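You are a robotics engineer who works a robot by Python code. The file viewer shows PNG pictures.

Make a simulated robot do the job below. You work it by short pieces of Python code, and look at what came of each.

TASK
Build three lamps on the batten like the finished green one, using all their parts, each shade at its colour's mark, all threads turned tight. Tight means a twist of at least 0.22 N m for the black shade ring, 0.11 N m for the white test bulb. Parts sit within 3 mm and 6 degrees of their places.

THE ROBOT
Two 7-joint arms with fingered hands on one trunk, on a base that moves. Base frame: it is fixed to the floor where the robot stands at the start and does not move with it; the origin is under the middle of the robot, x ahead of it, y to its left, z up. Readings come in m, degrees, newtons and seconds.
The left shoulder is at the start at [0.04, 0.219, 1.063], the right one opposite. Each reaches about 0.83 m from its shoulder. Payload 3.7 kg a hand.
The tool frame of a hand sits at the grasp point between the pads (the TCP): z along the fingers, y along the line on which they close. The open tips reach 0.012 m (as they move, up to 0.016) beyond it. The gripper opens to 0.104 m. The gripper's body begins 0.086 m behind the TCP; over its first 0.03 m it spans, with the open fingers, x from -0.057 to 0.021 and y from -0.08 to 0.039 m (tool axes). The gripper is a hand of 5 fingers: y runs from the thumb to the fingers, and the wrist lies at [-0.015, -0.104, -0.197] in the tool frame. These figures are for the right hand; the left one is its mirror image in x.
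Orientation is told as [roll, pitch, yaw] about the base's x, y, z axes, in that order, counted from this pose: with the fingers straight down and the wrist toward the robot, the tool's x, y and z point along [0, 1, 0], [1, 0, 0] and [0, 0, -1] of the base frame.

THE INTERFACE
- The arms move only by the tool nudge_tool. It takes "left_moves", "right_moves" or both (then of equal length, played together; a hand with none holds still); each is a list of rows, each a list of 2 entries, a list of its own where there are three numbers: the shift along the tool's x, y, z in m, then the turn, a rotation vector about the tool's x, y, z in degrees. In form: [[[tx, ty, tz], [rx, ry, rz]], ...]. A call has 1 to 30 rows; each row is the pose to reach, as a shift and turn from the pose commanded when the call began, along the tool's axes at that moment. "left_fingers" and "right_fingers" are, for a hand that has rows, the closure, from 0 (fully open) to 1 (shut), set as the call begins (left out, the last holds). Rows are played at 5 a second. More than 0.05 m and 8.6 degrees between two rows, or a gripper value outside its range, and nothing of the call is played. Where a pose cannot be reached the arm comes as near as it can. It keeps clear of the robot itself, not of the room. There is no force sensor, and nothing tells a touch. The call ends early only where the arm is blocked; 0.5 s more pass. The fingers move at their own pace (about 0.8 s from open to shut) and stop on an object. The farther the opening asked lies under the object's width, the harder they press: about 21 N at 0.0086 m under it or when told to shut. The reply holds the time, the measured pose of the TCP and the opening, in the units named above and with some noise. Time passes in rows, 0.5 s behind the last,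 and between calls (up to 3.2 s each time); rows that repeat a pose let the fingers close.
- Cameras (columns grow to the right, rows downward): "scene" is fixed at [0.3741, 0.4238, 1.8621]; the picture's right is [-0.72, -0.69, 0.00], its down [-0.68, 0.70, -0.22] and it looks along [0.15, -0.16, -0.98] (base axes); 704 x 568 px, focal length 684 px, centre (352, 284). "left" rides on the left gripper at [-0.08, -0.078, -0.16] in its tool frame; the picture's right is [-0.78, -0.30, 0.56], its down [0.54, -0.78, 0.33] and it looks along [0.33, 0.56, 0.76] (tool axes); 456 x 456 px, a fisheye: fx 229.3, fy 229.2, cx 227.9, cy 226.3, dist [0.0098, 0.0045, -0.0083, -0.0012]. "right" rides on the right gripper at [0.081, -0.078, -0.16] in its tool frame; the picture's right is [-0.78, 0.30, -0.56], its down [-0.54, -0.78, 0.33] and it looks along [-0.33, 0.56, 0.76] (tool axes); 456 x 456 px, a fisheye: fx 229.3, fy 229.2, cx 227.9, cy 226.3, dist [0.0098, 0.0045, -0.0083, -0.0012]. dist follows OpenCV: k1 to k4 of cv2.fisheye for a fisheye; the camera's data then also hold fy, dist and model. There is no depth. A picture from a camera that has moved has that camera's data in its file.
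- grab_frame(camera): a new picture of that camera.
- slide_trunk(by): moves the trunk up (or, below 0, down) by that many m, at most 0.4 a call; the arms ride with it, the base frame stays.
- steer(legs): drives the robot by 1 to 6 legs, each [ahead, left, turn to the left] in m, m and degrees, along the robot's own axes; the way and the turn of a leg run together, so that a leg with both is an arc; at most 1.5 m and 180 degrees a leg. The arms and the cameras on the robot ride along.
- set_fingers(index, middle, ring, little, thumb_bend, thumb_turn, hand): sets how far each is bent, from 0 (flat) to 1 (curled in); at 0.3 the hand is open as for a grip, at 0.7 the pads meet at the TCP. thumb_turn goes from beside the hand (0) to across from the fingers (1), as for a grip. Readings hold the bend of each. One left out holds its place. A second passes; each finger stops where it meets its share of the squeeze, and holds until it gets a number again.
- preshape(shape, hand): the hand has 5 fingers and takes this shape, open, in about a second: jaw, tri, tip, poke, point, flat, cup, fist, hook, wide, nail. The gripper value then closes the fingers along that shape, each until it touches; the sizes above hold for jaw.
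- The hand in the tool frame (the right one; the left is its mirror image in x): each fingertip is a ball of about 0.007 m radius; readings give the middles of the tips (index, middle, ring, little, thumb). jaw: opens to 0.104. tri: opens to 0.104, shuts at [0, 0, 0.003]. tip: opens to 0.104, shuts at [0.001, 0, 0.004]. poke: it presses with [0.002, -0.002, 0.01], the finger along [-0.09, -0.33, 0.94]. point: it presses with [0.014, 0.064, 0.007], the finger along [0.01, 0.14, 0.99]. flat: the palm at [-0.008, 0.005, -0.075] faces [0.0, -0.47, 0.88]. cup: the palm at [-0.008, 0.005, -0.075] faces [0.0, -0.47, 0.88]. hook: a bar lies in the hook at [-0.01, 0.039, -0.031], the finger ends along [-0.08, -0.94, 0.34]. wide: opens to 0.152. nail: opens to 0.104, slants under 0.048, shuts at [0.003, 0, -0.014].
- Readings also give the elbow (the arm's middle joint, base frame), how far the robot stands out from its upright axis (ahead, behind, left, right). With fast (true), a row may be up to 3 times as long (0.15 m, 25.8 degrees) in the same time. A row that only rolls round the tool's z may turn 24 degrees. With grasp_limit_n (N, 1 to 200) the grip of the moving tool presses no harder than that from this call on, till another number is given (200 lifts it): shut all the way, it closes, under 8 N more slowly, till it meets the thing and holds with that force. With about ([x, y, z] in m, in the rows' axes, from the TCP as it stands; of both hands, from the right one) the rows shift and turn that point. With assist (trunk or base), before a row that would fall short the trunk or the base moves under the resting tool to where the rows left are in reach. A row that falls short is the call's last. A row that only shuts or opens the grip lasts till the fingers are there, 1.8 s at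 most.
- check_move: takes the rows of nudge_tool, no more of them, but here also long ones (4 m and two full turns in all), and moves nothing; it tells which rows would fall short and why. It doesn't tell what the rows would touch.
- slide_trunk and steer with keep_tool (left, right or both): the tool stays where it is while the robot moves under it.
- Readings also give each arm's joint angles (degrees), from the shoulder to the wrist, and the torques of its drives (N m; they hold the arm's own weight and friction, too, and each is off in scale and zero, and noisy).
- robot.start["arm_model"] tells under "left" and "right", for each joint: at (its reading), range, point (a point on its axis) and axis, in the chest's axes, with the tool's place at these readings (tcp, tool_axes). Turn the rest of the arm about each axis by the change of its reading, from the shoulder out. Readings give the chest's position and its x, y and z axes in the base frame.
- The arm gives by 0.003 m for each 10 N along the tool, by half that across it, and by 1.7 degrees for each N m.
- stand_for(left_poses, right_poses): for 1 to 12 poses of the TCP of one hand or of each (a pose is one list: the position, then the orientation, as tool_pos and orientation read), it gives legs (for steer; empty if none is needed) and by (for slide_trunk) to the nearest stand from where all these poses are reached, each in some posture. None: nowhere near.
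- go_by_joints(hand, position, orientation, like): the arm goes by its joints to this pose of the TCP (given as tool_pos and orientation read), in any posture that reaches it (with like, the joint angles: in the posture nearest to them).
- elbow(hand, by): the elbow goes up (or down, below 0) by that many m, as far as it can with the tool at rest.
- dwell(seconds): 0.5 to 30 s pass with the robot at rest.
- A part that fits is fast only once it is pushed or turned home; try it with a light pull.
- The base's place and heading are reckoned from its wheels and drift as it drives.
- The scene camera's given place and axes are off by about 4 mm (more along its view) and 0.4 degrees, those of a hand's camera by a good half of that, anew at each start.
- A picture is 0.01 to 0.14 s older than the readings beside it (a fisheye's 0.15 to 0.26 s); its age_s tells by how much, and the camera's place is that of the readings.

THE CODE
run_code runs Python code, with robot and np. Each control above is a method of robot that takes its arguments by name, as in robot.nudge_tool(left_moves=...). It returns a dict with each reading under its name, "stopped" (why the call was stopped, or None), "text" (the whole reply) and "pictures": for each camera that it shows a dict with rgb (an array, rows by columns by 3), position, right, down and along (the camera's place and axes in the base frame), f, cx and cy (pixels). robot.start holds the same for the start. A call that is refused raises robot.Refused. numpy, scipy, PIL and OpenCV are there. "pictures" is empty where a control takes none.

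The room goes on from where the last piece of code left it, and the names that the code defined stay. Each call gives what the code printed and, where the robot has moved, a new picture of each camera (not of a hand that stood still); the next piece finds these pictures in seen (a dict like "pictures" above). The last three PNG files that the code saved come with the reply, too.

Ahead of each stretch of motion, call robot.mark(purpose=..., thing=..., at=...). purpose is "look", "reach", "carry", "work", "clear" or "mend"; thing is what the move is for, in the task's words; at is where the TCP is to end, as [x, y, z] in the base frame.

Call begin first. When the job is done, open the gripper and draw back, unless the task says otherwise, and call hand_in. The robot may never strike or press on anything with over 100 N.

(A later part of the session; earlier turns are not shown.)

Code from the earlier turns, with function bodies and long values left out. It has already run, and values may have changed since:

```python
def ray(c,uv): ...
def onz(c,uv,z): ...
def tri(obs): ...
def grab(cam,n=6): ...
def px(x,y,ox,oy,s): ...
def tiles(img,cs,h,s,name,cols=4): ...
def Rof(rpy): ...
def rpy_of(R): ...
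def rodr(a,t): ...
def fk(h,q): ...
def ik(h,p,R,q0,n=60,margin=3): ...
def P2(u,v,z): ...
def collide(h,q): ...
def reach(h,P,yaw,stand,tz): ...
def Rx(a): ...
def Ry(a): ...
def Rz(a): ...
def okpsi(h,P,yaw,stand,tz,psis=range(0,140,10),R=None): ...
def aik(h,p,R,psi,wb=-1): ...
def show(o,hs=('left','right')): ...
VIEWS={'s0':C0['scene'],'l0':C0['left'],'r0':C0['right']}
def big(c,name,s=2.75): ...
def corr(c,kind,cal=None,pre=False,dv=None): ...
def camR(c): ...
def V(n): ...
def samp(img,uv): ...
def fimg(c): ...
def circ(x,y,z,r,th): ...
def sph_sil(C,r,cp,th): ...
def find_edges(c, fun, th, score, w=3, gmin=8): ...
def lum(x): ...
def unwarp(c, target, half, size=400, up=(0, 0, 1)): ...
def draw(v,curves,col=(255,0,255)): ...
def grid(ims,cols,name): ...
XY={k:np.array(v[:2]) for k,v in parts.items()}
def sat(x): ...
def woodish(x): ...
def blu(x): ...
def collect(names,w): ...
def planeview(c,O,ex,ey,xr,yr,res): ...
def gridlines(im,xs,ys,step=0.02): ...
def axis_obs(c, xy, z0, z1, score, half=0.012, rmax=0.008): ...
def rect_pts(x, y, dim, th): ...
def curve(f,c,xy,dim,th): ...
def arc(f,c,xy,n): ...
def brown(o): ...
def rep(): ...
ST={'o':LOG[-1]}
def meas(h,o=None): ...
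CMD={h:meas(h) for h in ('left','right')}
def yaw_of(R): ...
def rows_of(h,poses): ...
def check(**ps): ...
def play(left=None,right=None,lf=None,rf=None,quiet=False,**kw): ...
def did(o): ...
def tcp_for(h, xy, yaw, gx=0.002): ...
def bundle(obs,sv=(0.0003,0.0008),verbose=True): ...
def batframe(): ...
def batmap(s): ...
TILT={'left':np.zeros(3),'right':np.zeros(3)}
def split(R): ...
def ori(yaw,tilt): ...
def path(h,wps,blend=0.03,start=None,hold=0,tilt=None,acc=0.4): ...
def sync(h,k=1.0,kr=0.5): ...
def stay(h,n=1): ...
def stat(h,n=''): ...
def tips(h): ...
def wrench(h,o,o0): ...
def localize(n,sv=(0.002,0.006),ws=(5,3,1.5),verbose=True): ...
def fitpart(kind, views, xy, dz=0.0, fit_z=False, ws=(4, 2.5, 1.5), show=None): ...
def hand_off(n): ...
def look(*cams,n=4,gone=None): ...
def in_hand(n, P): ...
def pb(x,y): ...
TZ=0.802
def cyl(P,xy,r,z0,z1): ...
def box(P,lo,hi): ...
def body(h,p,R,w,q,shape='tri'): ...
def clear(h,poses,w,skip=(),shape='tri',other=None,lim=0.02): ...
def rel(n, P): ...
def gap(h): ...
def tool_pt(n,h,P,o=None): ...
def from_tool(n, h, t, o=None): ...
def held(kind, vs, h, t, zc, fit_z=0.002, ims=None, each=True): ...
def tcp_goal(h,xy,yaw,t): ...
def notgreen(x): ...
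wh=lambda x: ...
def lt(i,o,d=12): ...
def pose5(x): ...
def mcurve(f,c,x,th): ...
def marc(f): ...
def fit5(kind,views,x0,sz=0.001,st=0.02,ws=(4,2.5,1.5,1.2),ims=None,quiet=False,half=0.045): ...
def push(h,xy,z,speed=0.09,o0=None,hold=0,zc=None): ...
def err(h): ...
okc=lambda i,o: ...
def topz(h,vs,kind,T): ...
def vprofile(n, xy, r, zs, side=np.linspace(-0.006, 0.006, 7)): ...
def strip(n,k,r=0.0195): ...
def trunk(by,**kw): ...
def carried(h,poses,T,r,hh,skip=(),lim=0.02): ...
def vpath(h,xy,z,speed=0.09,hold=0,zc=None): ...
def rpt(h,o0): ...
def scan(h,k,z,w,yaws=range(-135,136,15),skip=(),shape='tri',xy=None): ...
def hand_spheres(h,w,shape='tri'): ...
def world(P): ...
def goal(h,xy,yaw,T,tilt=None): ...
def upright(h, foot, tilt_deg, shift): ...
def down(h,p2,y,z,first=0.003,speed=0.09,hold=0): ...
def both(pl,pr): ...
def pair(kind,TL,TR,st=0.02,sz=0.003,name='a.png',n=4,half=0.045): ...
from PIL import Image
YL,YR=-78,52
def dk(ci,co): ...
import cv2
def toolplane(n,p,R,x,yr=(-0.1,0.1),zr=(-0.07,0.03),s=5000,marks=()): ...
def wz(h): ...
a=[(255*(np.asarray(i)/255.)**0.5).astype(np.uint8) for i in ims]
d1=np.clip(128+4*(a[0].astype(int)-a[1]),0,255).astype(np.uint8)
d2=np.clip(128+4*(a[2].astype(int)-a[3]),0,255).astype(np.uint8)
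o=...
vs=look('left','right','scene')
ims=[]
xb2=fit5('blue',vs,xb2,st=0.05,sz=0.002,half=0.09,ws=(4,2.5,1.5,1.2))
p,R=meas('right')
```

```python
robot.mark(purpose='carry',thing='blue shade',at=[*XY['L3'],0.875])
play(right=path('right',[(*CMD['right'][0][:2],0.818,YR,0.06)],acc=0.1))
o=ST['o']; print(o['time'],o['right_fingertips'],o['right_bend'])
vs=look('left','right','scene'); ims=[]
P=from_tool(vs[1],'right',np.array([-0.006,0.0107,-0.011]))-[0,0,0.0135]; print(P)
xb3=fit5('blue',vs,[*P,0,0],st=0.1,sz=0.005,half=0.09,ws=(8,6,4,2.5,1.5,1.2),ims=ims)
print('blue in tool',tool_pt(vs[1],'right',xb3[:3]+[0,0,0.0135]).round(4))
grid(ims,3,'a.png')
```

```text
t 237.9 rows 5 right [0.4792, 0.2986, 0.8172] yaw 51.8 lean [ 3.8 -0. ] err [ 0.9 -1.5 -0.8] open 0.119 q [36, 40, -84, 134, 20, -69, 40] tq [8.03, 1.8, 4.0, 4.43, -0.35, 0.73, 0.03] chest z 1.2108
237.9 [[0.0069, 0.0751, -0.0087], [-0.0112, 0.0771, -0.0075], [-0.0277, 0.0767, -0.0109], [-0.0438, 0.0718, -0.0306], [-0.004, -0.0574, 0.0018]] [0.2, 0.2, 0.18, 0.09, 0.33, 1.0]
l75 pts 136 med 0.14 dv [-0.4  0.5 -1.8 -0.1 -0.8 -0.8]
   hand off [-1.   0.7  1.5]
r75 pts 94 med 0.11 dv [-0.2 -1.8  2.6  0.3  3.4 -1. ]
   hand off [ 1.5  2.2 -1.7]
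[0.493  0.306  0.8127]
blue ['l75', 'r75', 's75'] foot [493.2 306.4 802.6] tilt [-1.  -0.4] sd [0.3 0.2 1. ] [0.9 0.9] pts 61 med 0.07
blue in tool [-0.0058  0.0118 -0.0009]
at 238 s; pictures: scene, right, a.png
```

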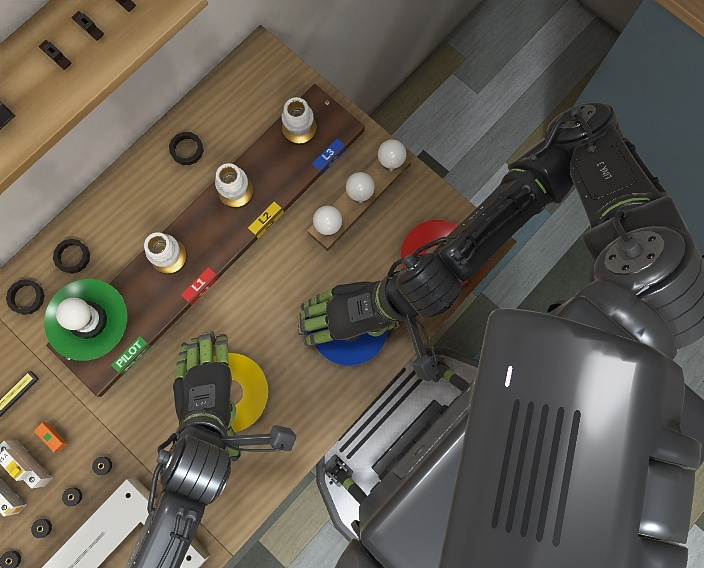

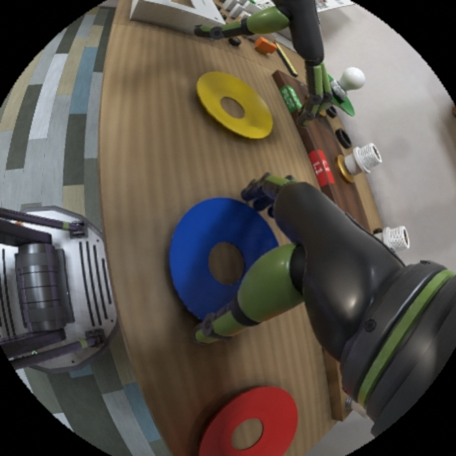

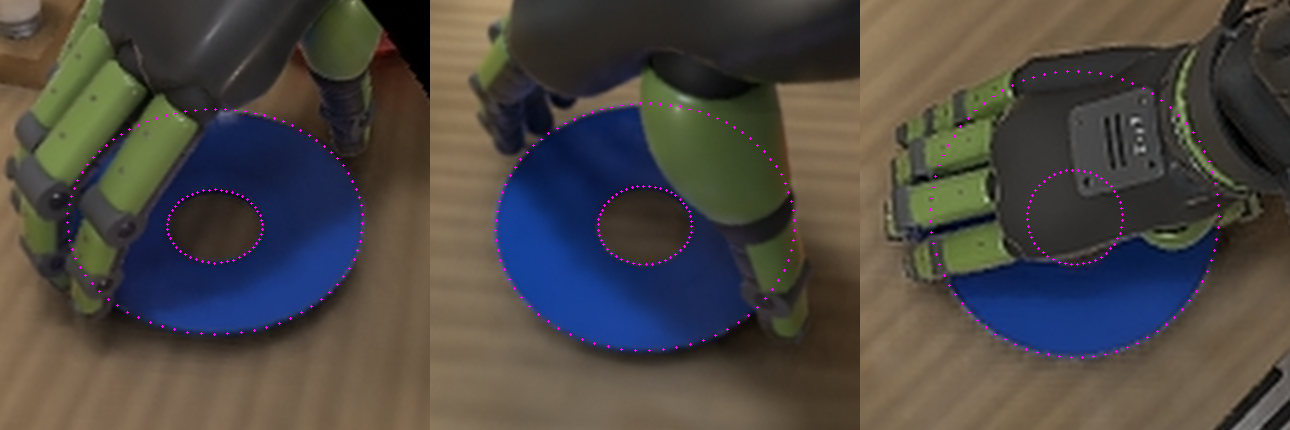

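```python
robot.mark(purpose='mend',thing='blue shade',at=[xb3[0],xb3[1],0.808])
o=did(robot.set_fingers(thumb_bend=0.22,thumb_turn=0.98,hand='right')); print(o['right_fingertips'],o['right_bend'])
P=rel(vs[1],np.r_[xb3[:2],0.8155]); gr=P[:2]-(ori(YR,TILT['right'])@np.array([-0.006,0.006,-0.008]))[:2]-[0.001,-0.0005]
print(gr,CMD['right'][0])
play(right=path('right',[(*gr,0.8175,YR,0.12,0.002),(*gr,0.8078,YR,0.1)]),grasp_limit_n=200)
print(ST['o']['right_fingertips'],wz('right'))
o=did(robot.set_fingers(thumb_bend=0.40,hand='right'))
print(o['time'],o['right_fingertips'],o['right_bend'],wz('right'),err('right')*1000)
o=did(robot.dwell(seconds=0.5))
print(o['time'],o['right_fingertips'],o['right_bend'],wz('right'),err('right')*1000)
vs=look('left','right','scene'); ims=[]
xb2=fit5('blue',vs,[*xb3[:2],TZ,0,0],st=0.05,sz=0.002,half=0.09,ws=(6,4,2.5,1.5,1.2))
print('blue in tool',tool_pt(vs[1],'right',xb2[:3]+[0,0,0.0135]).round(4))
p,R=meas('right')
grid([draw(unwarp(V(n),p+R@np.array(t),0.035,500),[]) for t in ([-0.005,-0.055,-0.01],[-0.005,0.075,-0.015]) for n in vs[:2]],2,'a.png')
```

```text
[[0.0069, 0.0751, -0.0087], [-0.0112, 0.0771, -0.0075], [-0.0277, 0.0767, -0.0109], [-0.0438, 0.0718, -0.0306], [0.0024, -0.0662, -0.0011]] [0.2, 0.2, 0.18, 0.09, 0.22, 0.96]
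[0.4814 0.3034] [0.4783 0.3001 0.818 ]
t 240.0 rows 4 right [0.4839, 0.3028, 0.8071] yaw 51.8 lean [ 3.8 -0. ] err [ 2.5 -0.6 -0.7] open 0.1279 q [37, 39, -85, 131, 20, -68, 40] tq [7.8, 1.39, 3.17, 4.91, -0.45, 0.71, -0.01] chest z 1.2107
[[0.0069, 0.0751, -0.0087], [-0.0112, 0.0771, -0.0075], [-0.0277, 0.0767, -0.0109], [-0.0438, 0.0718, -0.0306], [0.0028, -0.0675, -0.0008]] [810.8 809.5 812.9 832.9 812.4]
241.3 [[0.0069, 0.0751, -0.0087], [-0.0112, 0.0771, -0.0075], [-0.0277, 0.0767, -0.0109], [-0.0438, 0.0718, -0.0306], [0.007, -0.0573, 0.0019]] [0.19, 0.2, 0.18, 0.09, 0.33, 1.0] [810.8 809.5 812.9 832.9 809. ] [ 2.5408 -0.7585 -0.7   ]
241.8 [[0.0069, 0.0751, -0.0087], [-0.0112, 0.0771, -0.0075], [-0.0277, 0.0767, -0.0109], [-0.0438, 0.0718, -0.0306], [0.0057, -0.0564, 0.002]] [0.19, 0.2, 0.18, 0.09, 0.33, 1.0] [810.8 809.5 812.9 832.9 808.8] [ 2.5408 -0.6585 -0.7   ]
l76 pts 109 med 0.13 dv [-0.6  0.7 -1.8  0.1 -0.7 -0.8]
   hand off [-1.   0.9  1.6]
r76 pts 74 med 0.11 dv [ 0.  -1.4  1.8 -2.3  3.6 -1.9]
   hand off [ 1.2  1.7 -1.1]
blue ['l76', 'r76', 's76'] foot [497.2 309.9 801.4] tilt [ 0.6 -0.5] sd [0.3 0.2 0.7] [0.7 0.7] pts 62 med 0.11
blue in tool [-0.0053  0.0114 -0.0092]
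at 242 s; pictures: scene, right, a.png
```

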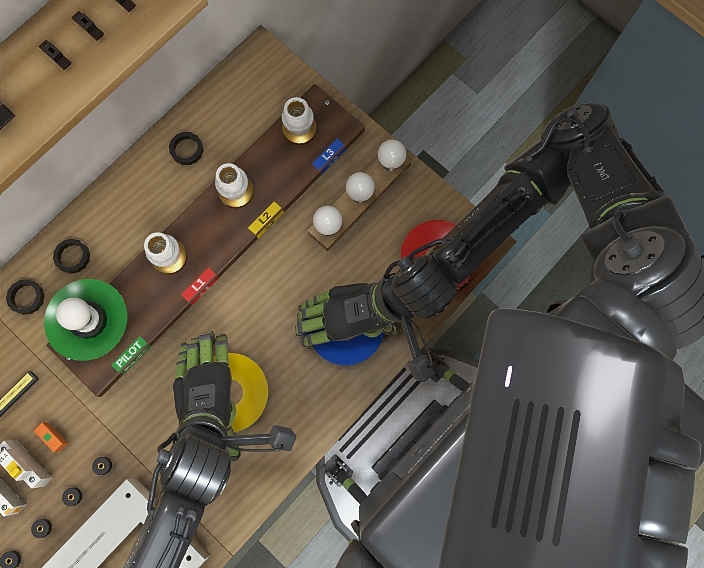

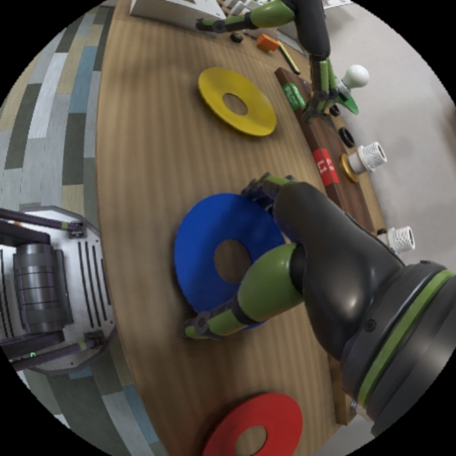

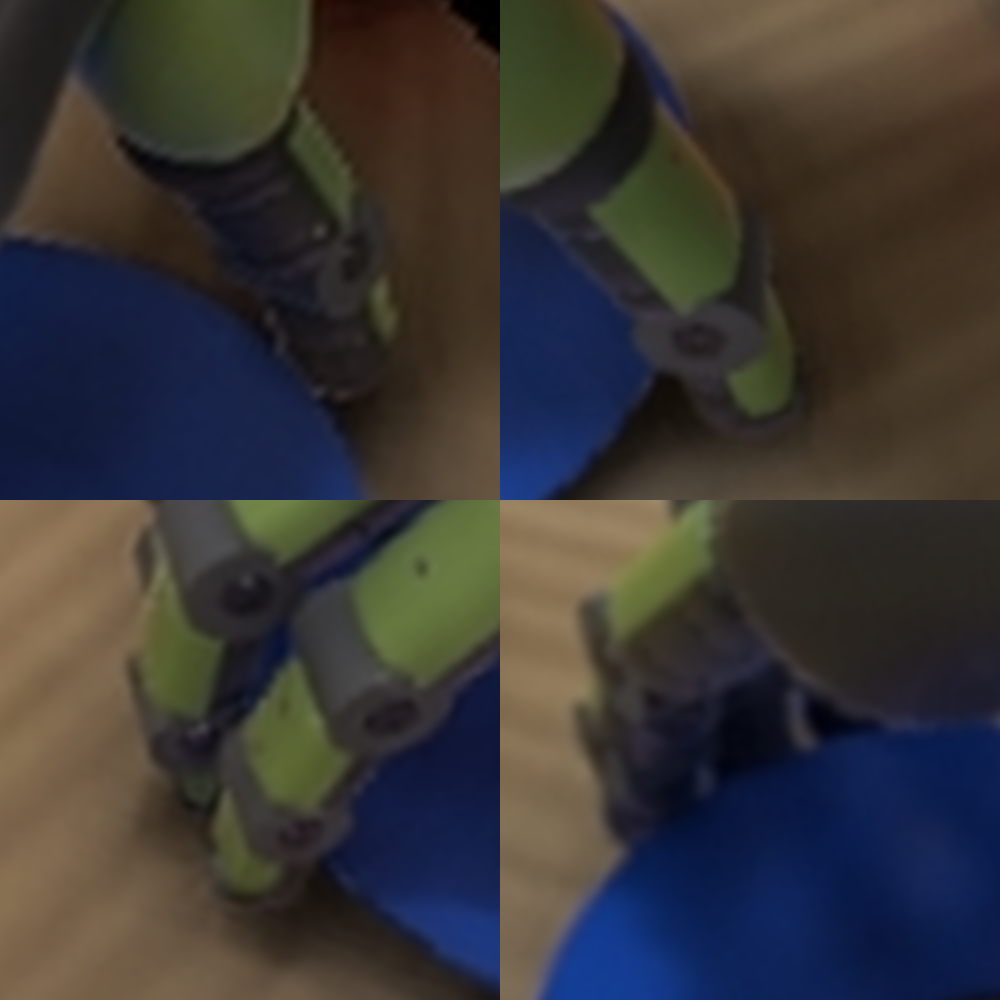

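```python
robot.mark(purpose='carry',thing='blue shade',at=[*XY['L3'],0.875])
play(right=path('right',[(*CMD['right'][0][:2],0.812,YR,0.05)],acc=0.1))
o=ST['o']; print(o['time'],o['right_fingertips'],o['right_bend'])
vs=look('left','right','scene'); ims=[]
xb3=fit5('blue',vs,[*xb2[:2],TZ+0.002,0,0],st=0.05,sz=0.004,half=0.09,ws=(6,4,2.5,1.5,1.2))
print('blue in tool',tool_pt(vs[1],'right',xb3[:3]+[0,0,0.0135]).round(4))
def diffim(a,b,box=(150,160,330,370),k=3):
    A=VIEWS[a]['rgb'][box[1]:box[3],box[0]:box[2]].astype(np.float32); B=VIEWS[b]['rgb'][box[1]:box[3],box[0]:box[2]].astype(np.float32); B=B*A.mean()/B.mean()
    im=np.hstack([A,B,128+3*(A-B)]); im=cv2.resize(np.clip(im,0,255).astype(np.uint8),None,fx=k,fy=k,interpolation=cv2.INTER_CUBIC); return im
Image.fromarray(diffim('r76',vs[1])).save('a.png')
```

```text
t 242.6 rows 3 right [0.4821, 0.303, 0.8132] yaw 51.8 lean [ 3.8 -0. ] err [ 0.7 -0.4  1.2] open 0.1184 q [37, 39, -85, 132, 20, -68, 40] tq [8.71, 1.6, 3.72, 4.06, -0.37, 0.68, -0.06] chest z 1.2107
242.6 [[0.0069, 0.0751, -0.0087], [-0.0112, 0.0771, -0.0075], [-0.0277, 0.0767, -0.0109], [-0.0438, 0.0718, -0.0306], [0.0057, -0.0564, 0.002]] [0.2, 0.2, 0.18, 0.09, 0.33, 1.0]
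l77 pts 110 med 0.13 dv [-0.6  0.7 -1.9 -0.2 -0.6 -0.9]
   hand off [-1.   0.9  1.6]
r77 pts 88 med 0.12 dv [-1.6 -1.4  2.8 -1.5  1.3 -0.4]
   hand off [ 0.4  2.2 -2.7]
blue ['l77', 'r77', 's77'] foot [497.1 309.4 801.6] tilt [ 0.2 -0.4] sd [0.4 0.3 0.9] [1.  0.9] pts 60 med 0.12
blue in tool [-0.0085  0.0122 -0.0053]
at 243 s; pictures: scene, right, a.png
```

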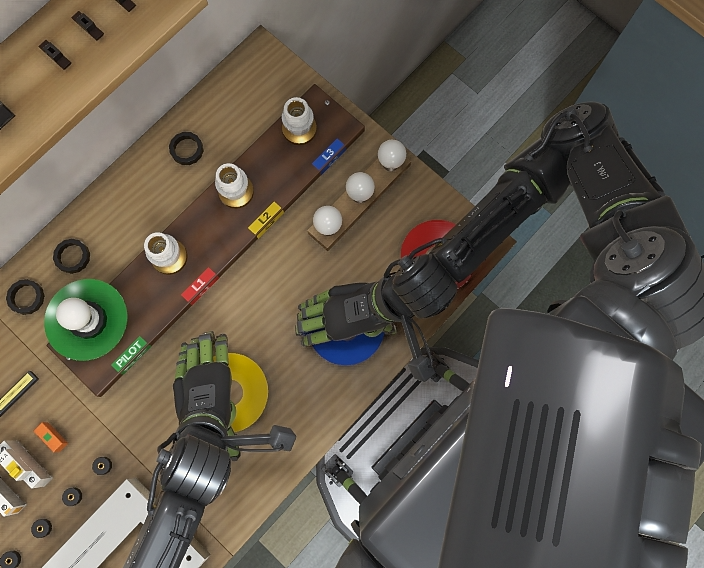

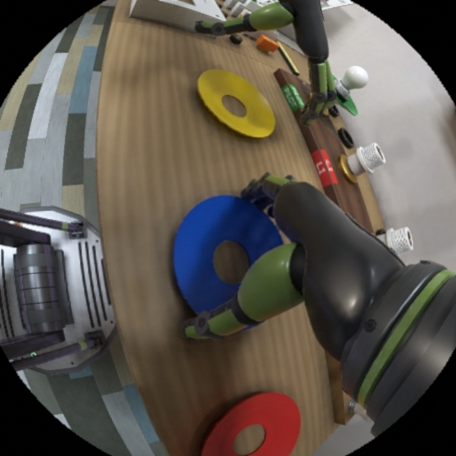

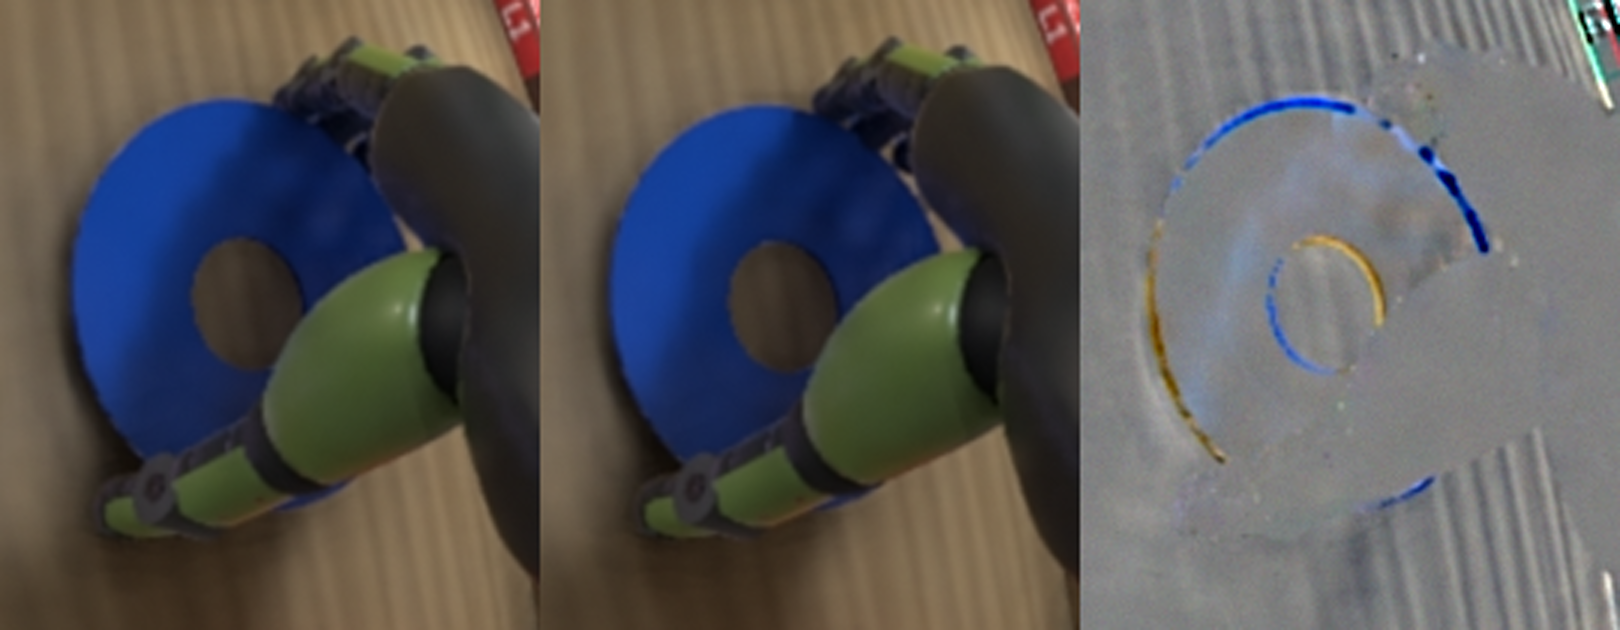

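```python
robot.mark(purpose='mend',thing='blue shade',at=[xb3[0],xb3[1],0.808])
TILT['right']=np.array([3.0,0,0])
gr=CMD['right'][0][:2]+[0.0002,0.0006]
play(right=path('right',[(*gr,0.8088,YR,0.08)]),grasp_limit_n=12)
print(wz('right'))
o=did(robot.set_fingers(index=0.25,middle=0.27,ring=0.28,thumb_bend=0.45,hand='right'))
print(o['time'],o['right_fingertips'],o['right_bend'],wz('right'),err('right')*1000)
o=did(robot.dwell(seconds=0.5))
print(o['time'],o['right_fingertips'],o['right_bend'],wz('right'),err('right')*1000)
vs=look('left','right','scene'); ims=[]
xb2=fit5('blue',vs,[*xb3[:2],TZ,0,0],st=0.05,sz=0.002,half=0.09,ws=(6,4,2.5,1.5,1.2))
t=tool_pt(vs[1],'right',xb2[:3]+[0,0,0.0135]); print('blue in tool',t.round(4),'dist',(np.linalg.norm((np.array(o['right_fingertips'])-t)[:,:2],axis=1)*1000).round(1))
p,R=meas('right')
grid([draw(unwarp(V(n),p+R@np.array(t),0.035,500),[]) for t in ([-0.005,-0.055,-0.01],[-0.005,0.075,-0.015]) for n in vs[:2]],2,'a.png')
```

```text
t 243.3 rows 2 right [0.4829, 0.3039, 0.809] yaw 51.9 lean [3. 0.] err [ 1.3 -0.1  0.2] open 0.1184 q [36, 40, -85, 132, 18, -67, 40] tq [7.05, 1.12, 3.58, 4.49, -0.51, 0.67, -0.01] chest z 1.2107
[813.8 812.5 815.9 835.8 810. ]
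244.6 [[0.0075, 0.0678, -0.0017], [-0.0105, 0.0716, -0.0003], [-0.0279, 0.066, -0.0015], [-0.0438, 0.0718, -0.0306], [0.0019, -0.0617, 0.0007]] [0.25, 0.23, 0.25, 0.09, 0.1, 0.98] [807.8 806.3 807.8 836.7 810.9] [1.1408 1.7415 0.2   ]
245.1 [[0.0066, 0.0635, 0.0017], [-0.0111, 0.0711, 0.0015], [-0.0273, 0.0613, 0.0006], [-0.0438, 0.0718, -0.0306], [0.0005, -0.0654, -0.0009]] [0.27, 0.23, 0.29, 0.09, 0.09, 0.97] [807.8 807.7 809.  839.9 815.1] [1.3408 1.9415 3.    ]
l78 pts 143 med 0.16 dv [-0.4  0.5 -1.7  0.1 -1.  -1.4]
   hand off [-0.9  0.7  1.4]
r78 pts 89 med 0.12 dv [ 0.3 -2.1  1.5 -2.6  1.5 -0.7]
   hand off [ 1.3  2.2 -0.3]
blue ['l78', 'r78', 's78'] foot [491.7 300.5 801.9] tilt [-0.1 -0.3] sd [0.3 0.2 0.4] [0.5 0.5] pts 56 med 0.07
blue in tool [-0.0102 -0.0012 -0.0037] dist [66.8 72.3 64.8 80.3 65.1]
at 245 s; pictures: scene, right, a.png
```

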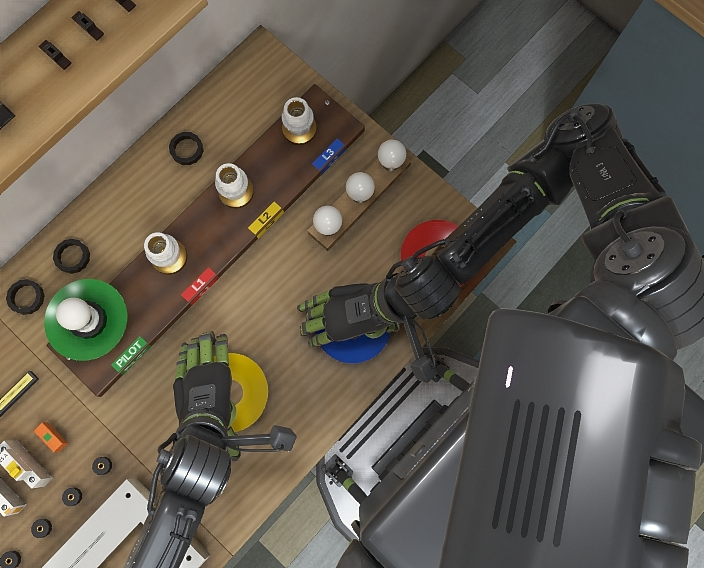

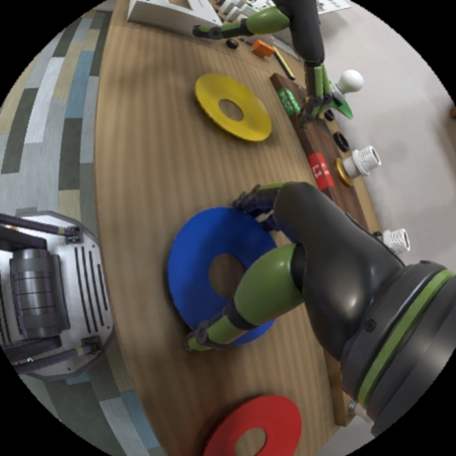

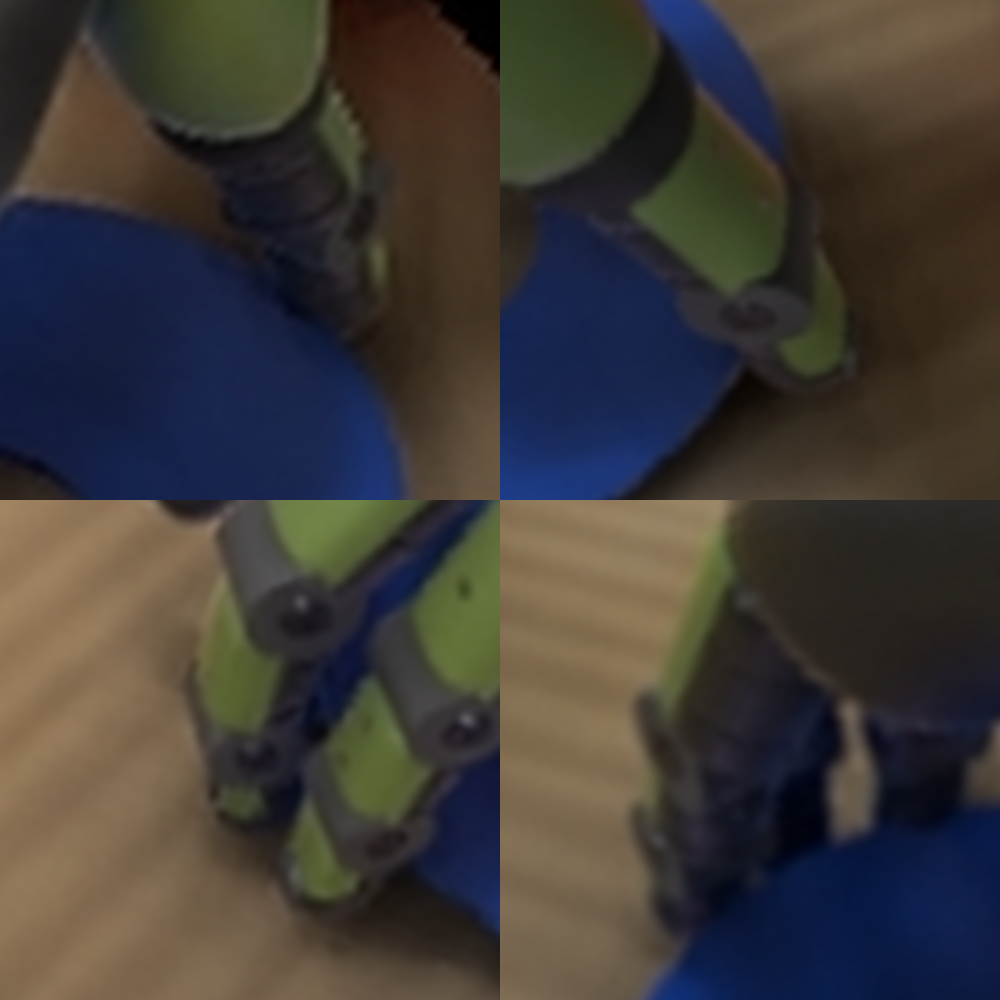

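```python
robot.mark(purpose='mend',thing='blue shade',at=[xb2[0],xb2[1],0.807])
P=rel(vs[1],np.r_[xb2[:2],0.8155])
o=did(robot.preshape(shape='wide',hand='right'))
TILT['right']=np.array([-3.8,0,0])
gr=P[:2]-(ori(YR,TILT['right'])@np.array([-0.006,-0.002,-0.008]))[:2]-[0.001,0.0005]
print(gr,CMD['right'][0])
p0=CMD['right'][0]
pr=[(0.5*(p0+np.r_[gr,0.808]),ori(YR,np.array([-0.4,0,0]))),(np.r_[gr,0.8068],ori(YR,TILT['right']))]
play(right=pr,grasp_limit_n=10); print(wz('right'))
o=play(right=stay('right'),rf=0.33)
print(o['time'],o['right_fingertips'],wz('right'))
o=did(robot.dwell(seconds=0.5))
print(o['time'],o['right_fingertips'],o['right_bend'],wz('right'),err('right')*1000)
vs=look('left','right','scene'); ims=[]
xb2=fit5('blue',vs,[*xb2[:2],TZ,0,0],st=0.05,sz=0.002,half=0.09,ws=(6,4,2.5,1.5,1.2))
t=tool_pt(vs[1],'right',xb2[:3]+[0,0,0.0135]); print('blue in tool',t.round(4),'dist',(np.linalg.norm((np.array(o['right_fingertips'])-t)[:,:2],axis=1)*1000).round(1))
p,R=meas('right')
grid([draw(unwarp(V(n),p+R@np.array(t),0.035,500),[]) for t in ([-0.005,-0.065,-0.01],[-0.005,0.065,-0.015]) for n in vs[:2]],2,'a.png')
```

```text
[0.4861 0.304 ] [0.4816 0.304  0.8088]
t 246.8 rows 2 right [0.4867, 0.3053, 0.8063] yaw 52.0 lean [-3.7 -0. ] err [ 0.6  1.3 -0.5] open 0.151 q [33, 44, -84, 132, 11, -58, 41] tq [6.93, 2.21, 3.92, 4.46, -0.55, 0.82, 0.04] chest z 1.2107
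[825.8 825.3 828.8 849.1 814.6]
t 248.1 rows 1 right [0.4867, 0.3053, 0.8059] yaw 51.9 lean [-3.5  0. ] err [ 0.6  1.3 -0.9] open 0.1202 q [33, 44, -84, 132, 11, -58, 41] tq [7.24, 2.11, 3.31, 4.27, -0.46, 0.68, -0.01] chest z 1.2108
248.1 [[0.0063, 0.0625, 0.0008], [-0.0111, 0.0644, 0.0011], [-0.0277, 0.0591, -0.0001], [-0.0421, 0.0578, -0.0191], [-0.0007, -0.0711, -0.0054]] [808.9 808.7 809.6 828.5 806.9]
248.6 [[0.0058, 0.06, 0.0023], [-0.0108, 0.0604, 0.0026], [-0.0281, 0.0591, -0.0001], [-0.0434, 0.0568, -0.0198], [0.0018, -0.0685, -0.0027]] [0.3, 0.3, 0.3, 0.3, 0.11, 1.0] [807.7 807.4 810.  829.5 804.8] [ 0.2093  1.1068 -0.5   ]
l79 pts 146 med 0.15 dv [-0.6  0.8 -1.5  0.4 -0.6 -1.2]
   hand off [-0.8  1.   1.3]
r79 pts 75 med 0.14 dv [-0.3 -1.8  2.9  1.8  3.7 -0.5]
   hand off [ 1.7  2.5 -1.6]
blue ['l79', 'r79', 's79'] foot [491.5 297.8 802.2] tilt [-0.1 -0.6] sd [0.4 0.4 1.3] [1.3 1. ] pts 56 med 0.07
blue in tool [-0.0084 -0.0054 -0.0108] dist [66.9 65.8 67.4 71.4 63.9]
at 249 s; pictures: scene, right, a.png
```

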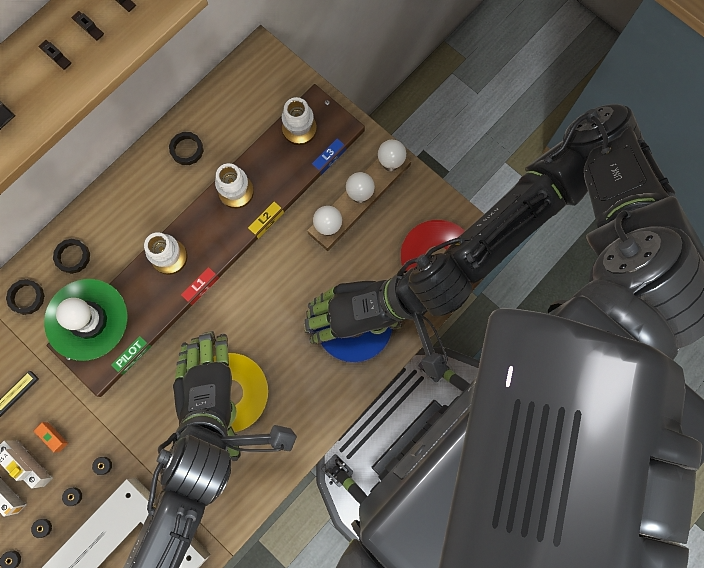

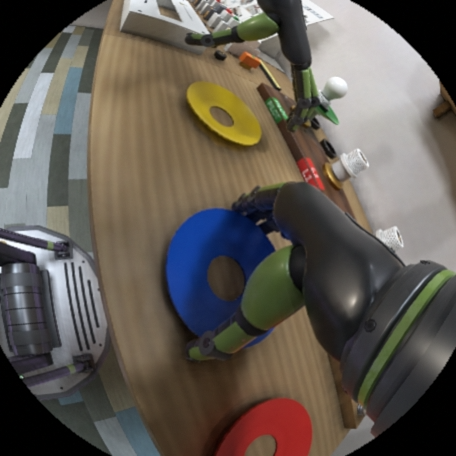

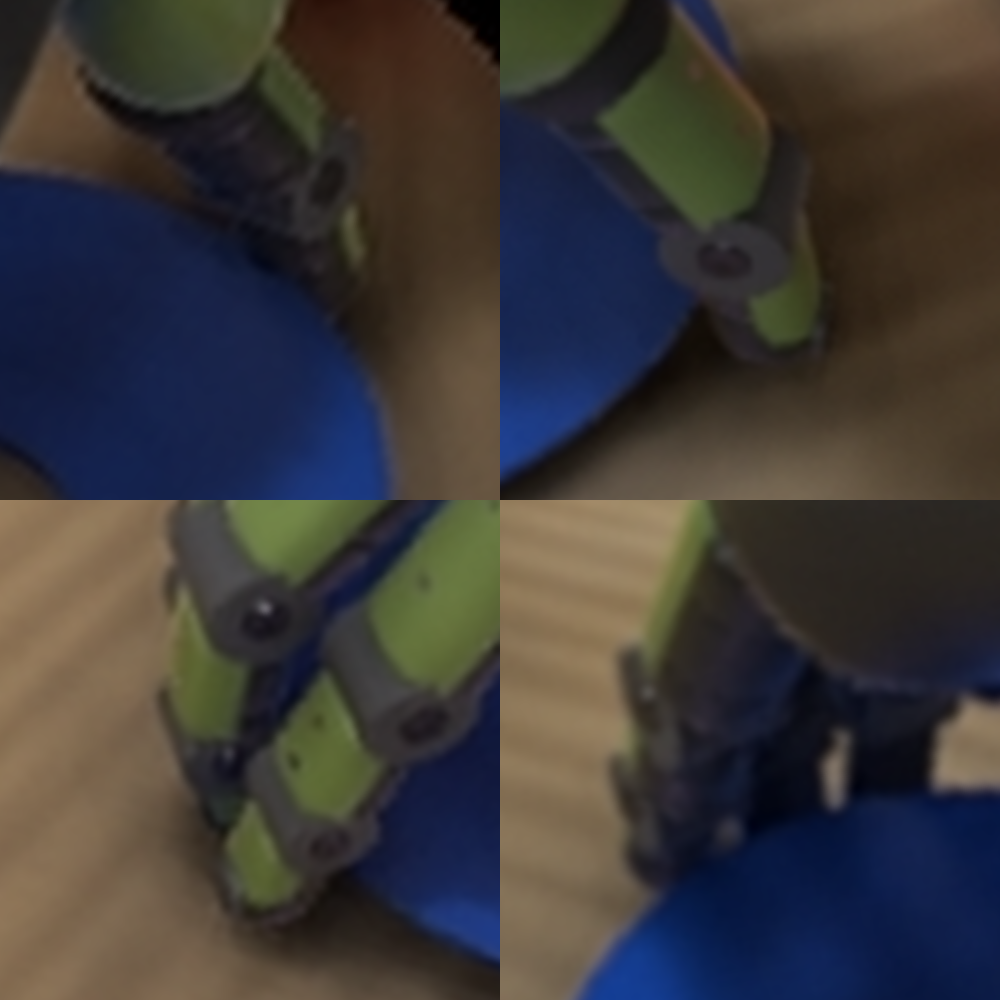

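```python
robot.mark(purpose='carry',thing='blue shade',at=[*XY['L3'],0.875])
play(right=path('right',[(*CMD['right'][0][:2],0.817,YR,0.06)],acc=0.1))
o=ST['o']; print(o['time'],o['right_fingertips'],o['right_bend'],wz('right'))
vs=look('left','right','scene'); ims=[]
P=from_tool(vs[1],'right',np.array([-0.0084,-0.0054,-0.0108]))-[0,0,0.0135]; print(P)
xb3=fit5('blue',vs,[*P,0,0],st=0.1,sz=0.005,half=0.09,ws=(8,6,4,2.5,1.5,1.2),ims=ims)
print('blue in tool',tool_pt(vs[1],'right',xb3[:3]+[0,0,0.0135]).round(4))
grid(ims,3,'a.png')
Image.fromarray(diffim('r79',vs[1])).save('b.png')
```

```text
t 250.1 rows 5 right [0.4874, 0.3032, 0.8161] yaw 51.9 lean [-3.8 -0. ] err [ 1.3 -0.8 -0.9] open 0.1118 q [33, 44, -84, 134, 12, -60, 41] tq [8.38, 1.92, 3.77, 5.62, -0.39, 0.76, 0.02] chest z 1.2107
250.1 [[0.0067, 0.0586, 0.0016], [-0.0108, 0.0604, 0.0026], [-0.0283, 0.0582, -0.0005], [-0.0426, 0.0548, -0.0184], [0.0004, -0.0658, -0.002]] [0.3, 0.3, 0.31, 0.34, 0.15, 0.97] [818.4 817.5 820.5 838.1 813.7]
l80 pts 108 med 0.16 dv [-0.6  0.8 -1.7  0.4 -0.8 -0.9]
   hand off [-0.9  1.   1.5]
r80 pts 74 med 0.13 dv [-0.6 -1.3  1.8 -0.1  1.9  0.4]
   hand off [ 0.7  1.8 -1.2]
[0.4912 0.2949 0.812 ]
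blue ['l80', 'r80', 's80'] foot [492.6 297.2 809.4] tilt [-2.5 -2.2] sd [0.3 0.2 0.4] [0.5 0.4] pts 54 med 0.09
blue in tool [-0.0081 -0.0029 -0.008 ]
at 250 s; pictures: scene, right, a.png, b.png
```

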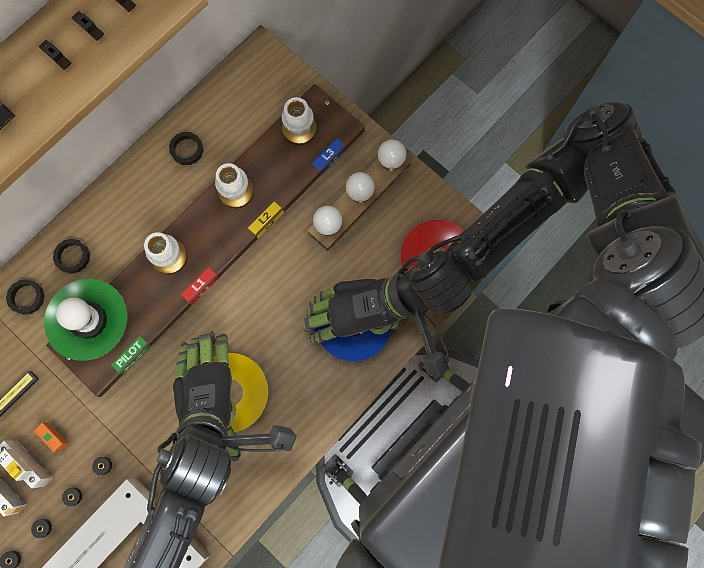

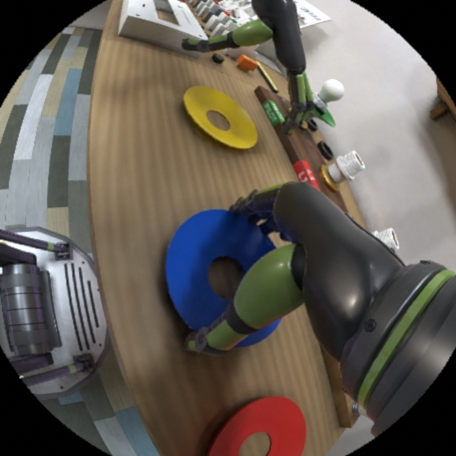

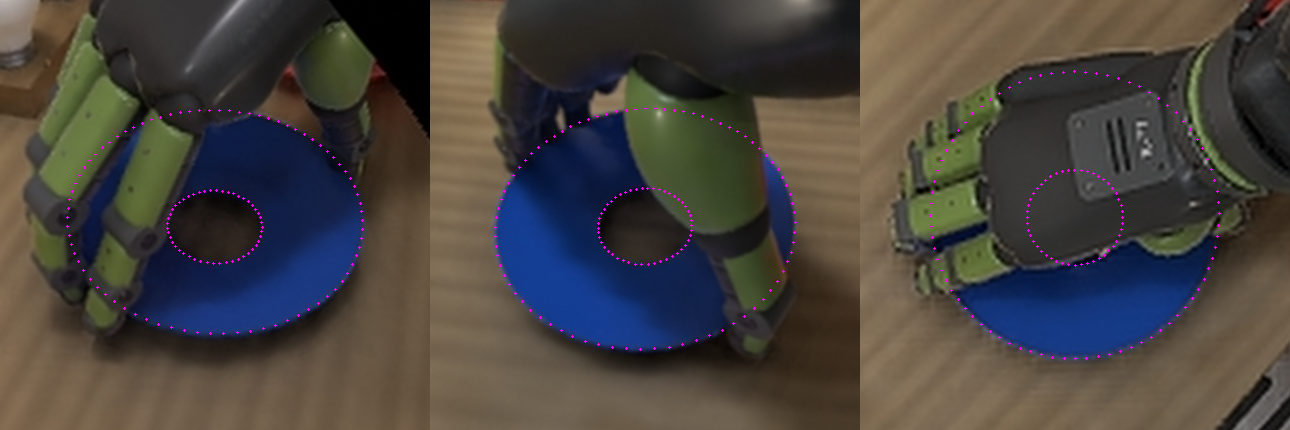

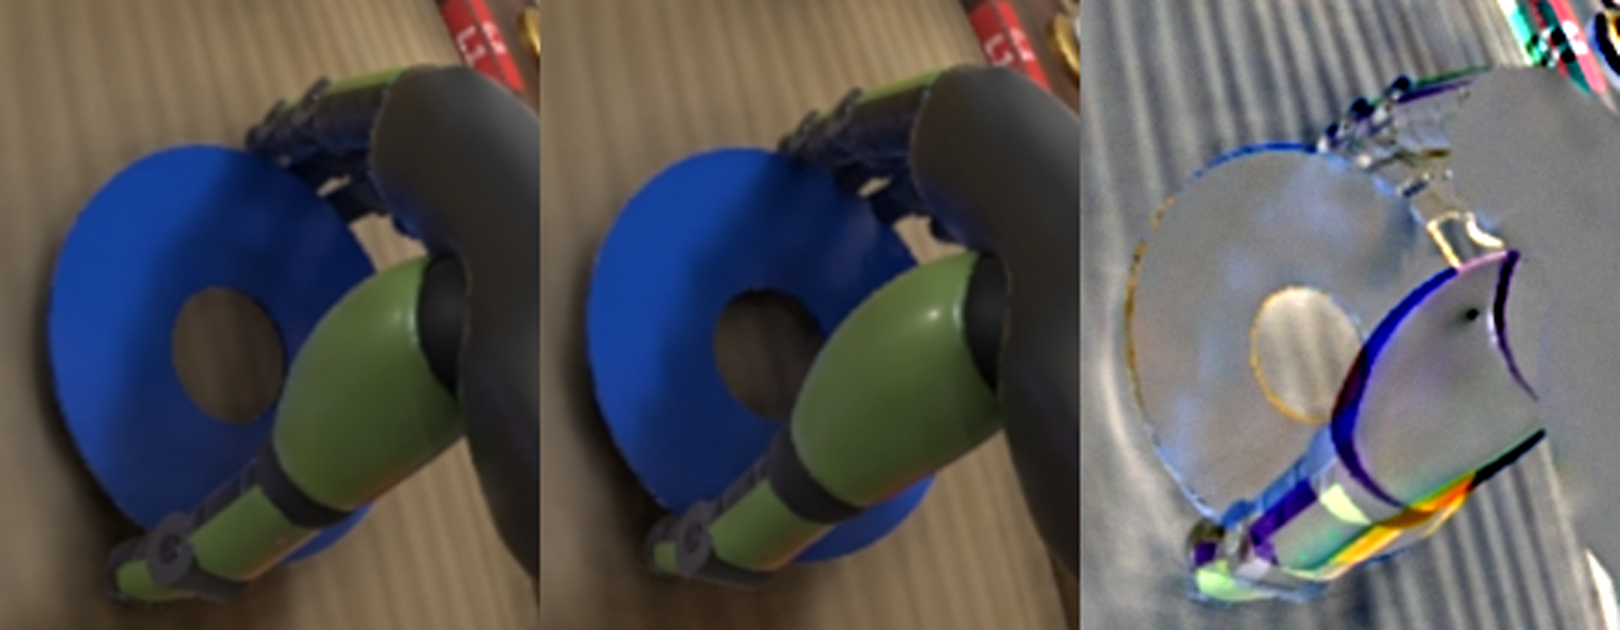

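```python
def shade_state(col,h,x0,show=True,name='a.png'):
    vs=look('left','right','scene'); ims=[]
    x=fit5(col,vs,x0,st=0.1,sz=0.005,half=0.09,ws=(6,4,2.5,1.5,1.2),ims=ims)
    n=vs[0] if h=='left' else vs[1]; t=tool_pt(n,h,x[:3]+pose5(x)@np.array([0,0,0.0135])); nz=meas(h)[1].T@pose5(x)[:,2]
    tp=np.array(ST['o'][h+'_fingertips']); hgt=(t-tp)@nz
    print(col,'rim centre in tool',t.round(4),'normal',nz.round(3),'rim over tips',(hgt*1000).round(1),'dist',(np.sqrt(((tp-t)**2).sum(1)-hgt**2)*1000).round(1))
    if show: grid(ims,3,name)
    return vs,x
vs,xb3=shade_state('blue','right',xb3,show=False)
o=did(robot.dwell(seconds=1.0)); print(o['time'],o['right_fingertips'],o['right_bend'],o['right_opening'])
vs2,xb3=shade_state('blue','right',xb3)
Image.fromarray(np.vstack([diffim('r80',vs[1]),diffim(vs[1],vs2[1])])).save('b.png')
```

```text
l81 pts 144 med 0.15 dv [-0.5  0.6 -1.7  0.1 -0.9 -1.4]
   hand off [-0.9  0.8  1.5]
r81 pts 74 med 0.12 dv [-0.6 -1.3  1.8 -0.2  1.8  0.3]
   hand off [ 0.7  1.9 -1.1]
blue ['l81', 'r81', 's81'] foot [492.8 297.2 809.4] tilt [-2.3 -2.7] sd [0.3 0.2 0.4] [0.5 0.4] pts 54 med 0.08
blue rim centre in tool [-0.0074 -0.0028 -0.0079] normal [ 0.062  0.069 -0.996] rim over tips [  4.4   6.3   4.5 -12.2   9.8] dist [63.6 63.8 64.7 67.2 63. ]
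251.1 [[0.0051, 0.059, 0.0009], [-0.0108, 0.0604, 0.0026], [-0.0283, 0.0582, -0.0005], [-0.0426, 0.0548, -0.0184], [0.0004, -0.0658, -0.002]] [0.31, 0.3, 0.31, 0.34, 0.1, 0.97] 0.1139
l82 pts 135 med 0.14 dv [-0.5  0.5 -1.7 -0.1 -0.8 -1. ]
   hand off [-0.9  0.7  1.5]
r82 pts 63 med 0.1 dv [-0.2 -1.2  1.4  0.   3.1 -0. ]
   hand off [ 0.8  1.6 -0.6]
blue ['l82', 'r82', 's82'] foot [493.1 296.6 810.2] tilt [-1.8 -2.2] sd [0.3 0.2 0.4] [0.6 0.6] pts 55 med 0.13
blue rim centre in tool [-0.0078 -0.003  -0.0082] normal [ 0.049  0.067 -0.997] rim over tips [  4.3   6.7   4.6 -12.3   9.9] dist [63.8 64.  64.8 67.1 62.9]
at 251 s; pictures: scene, a.png, b.png
```

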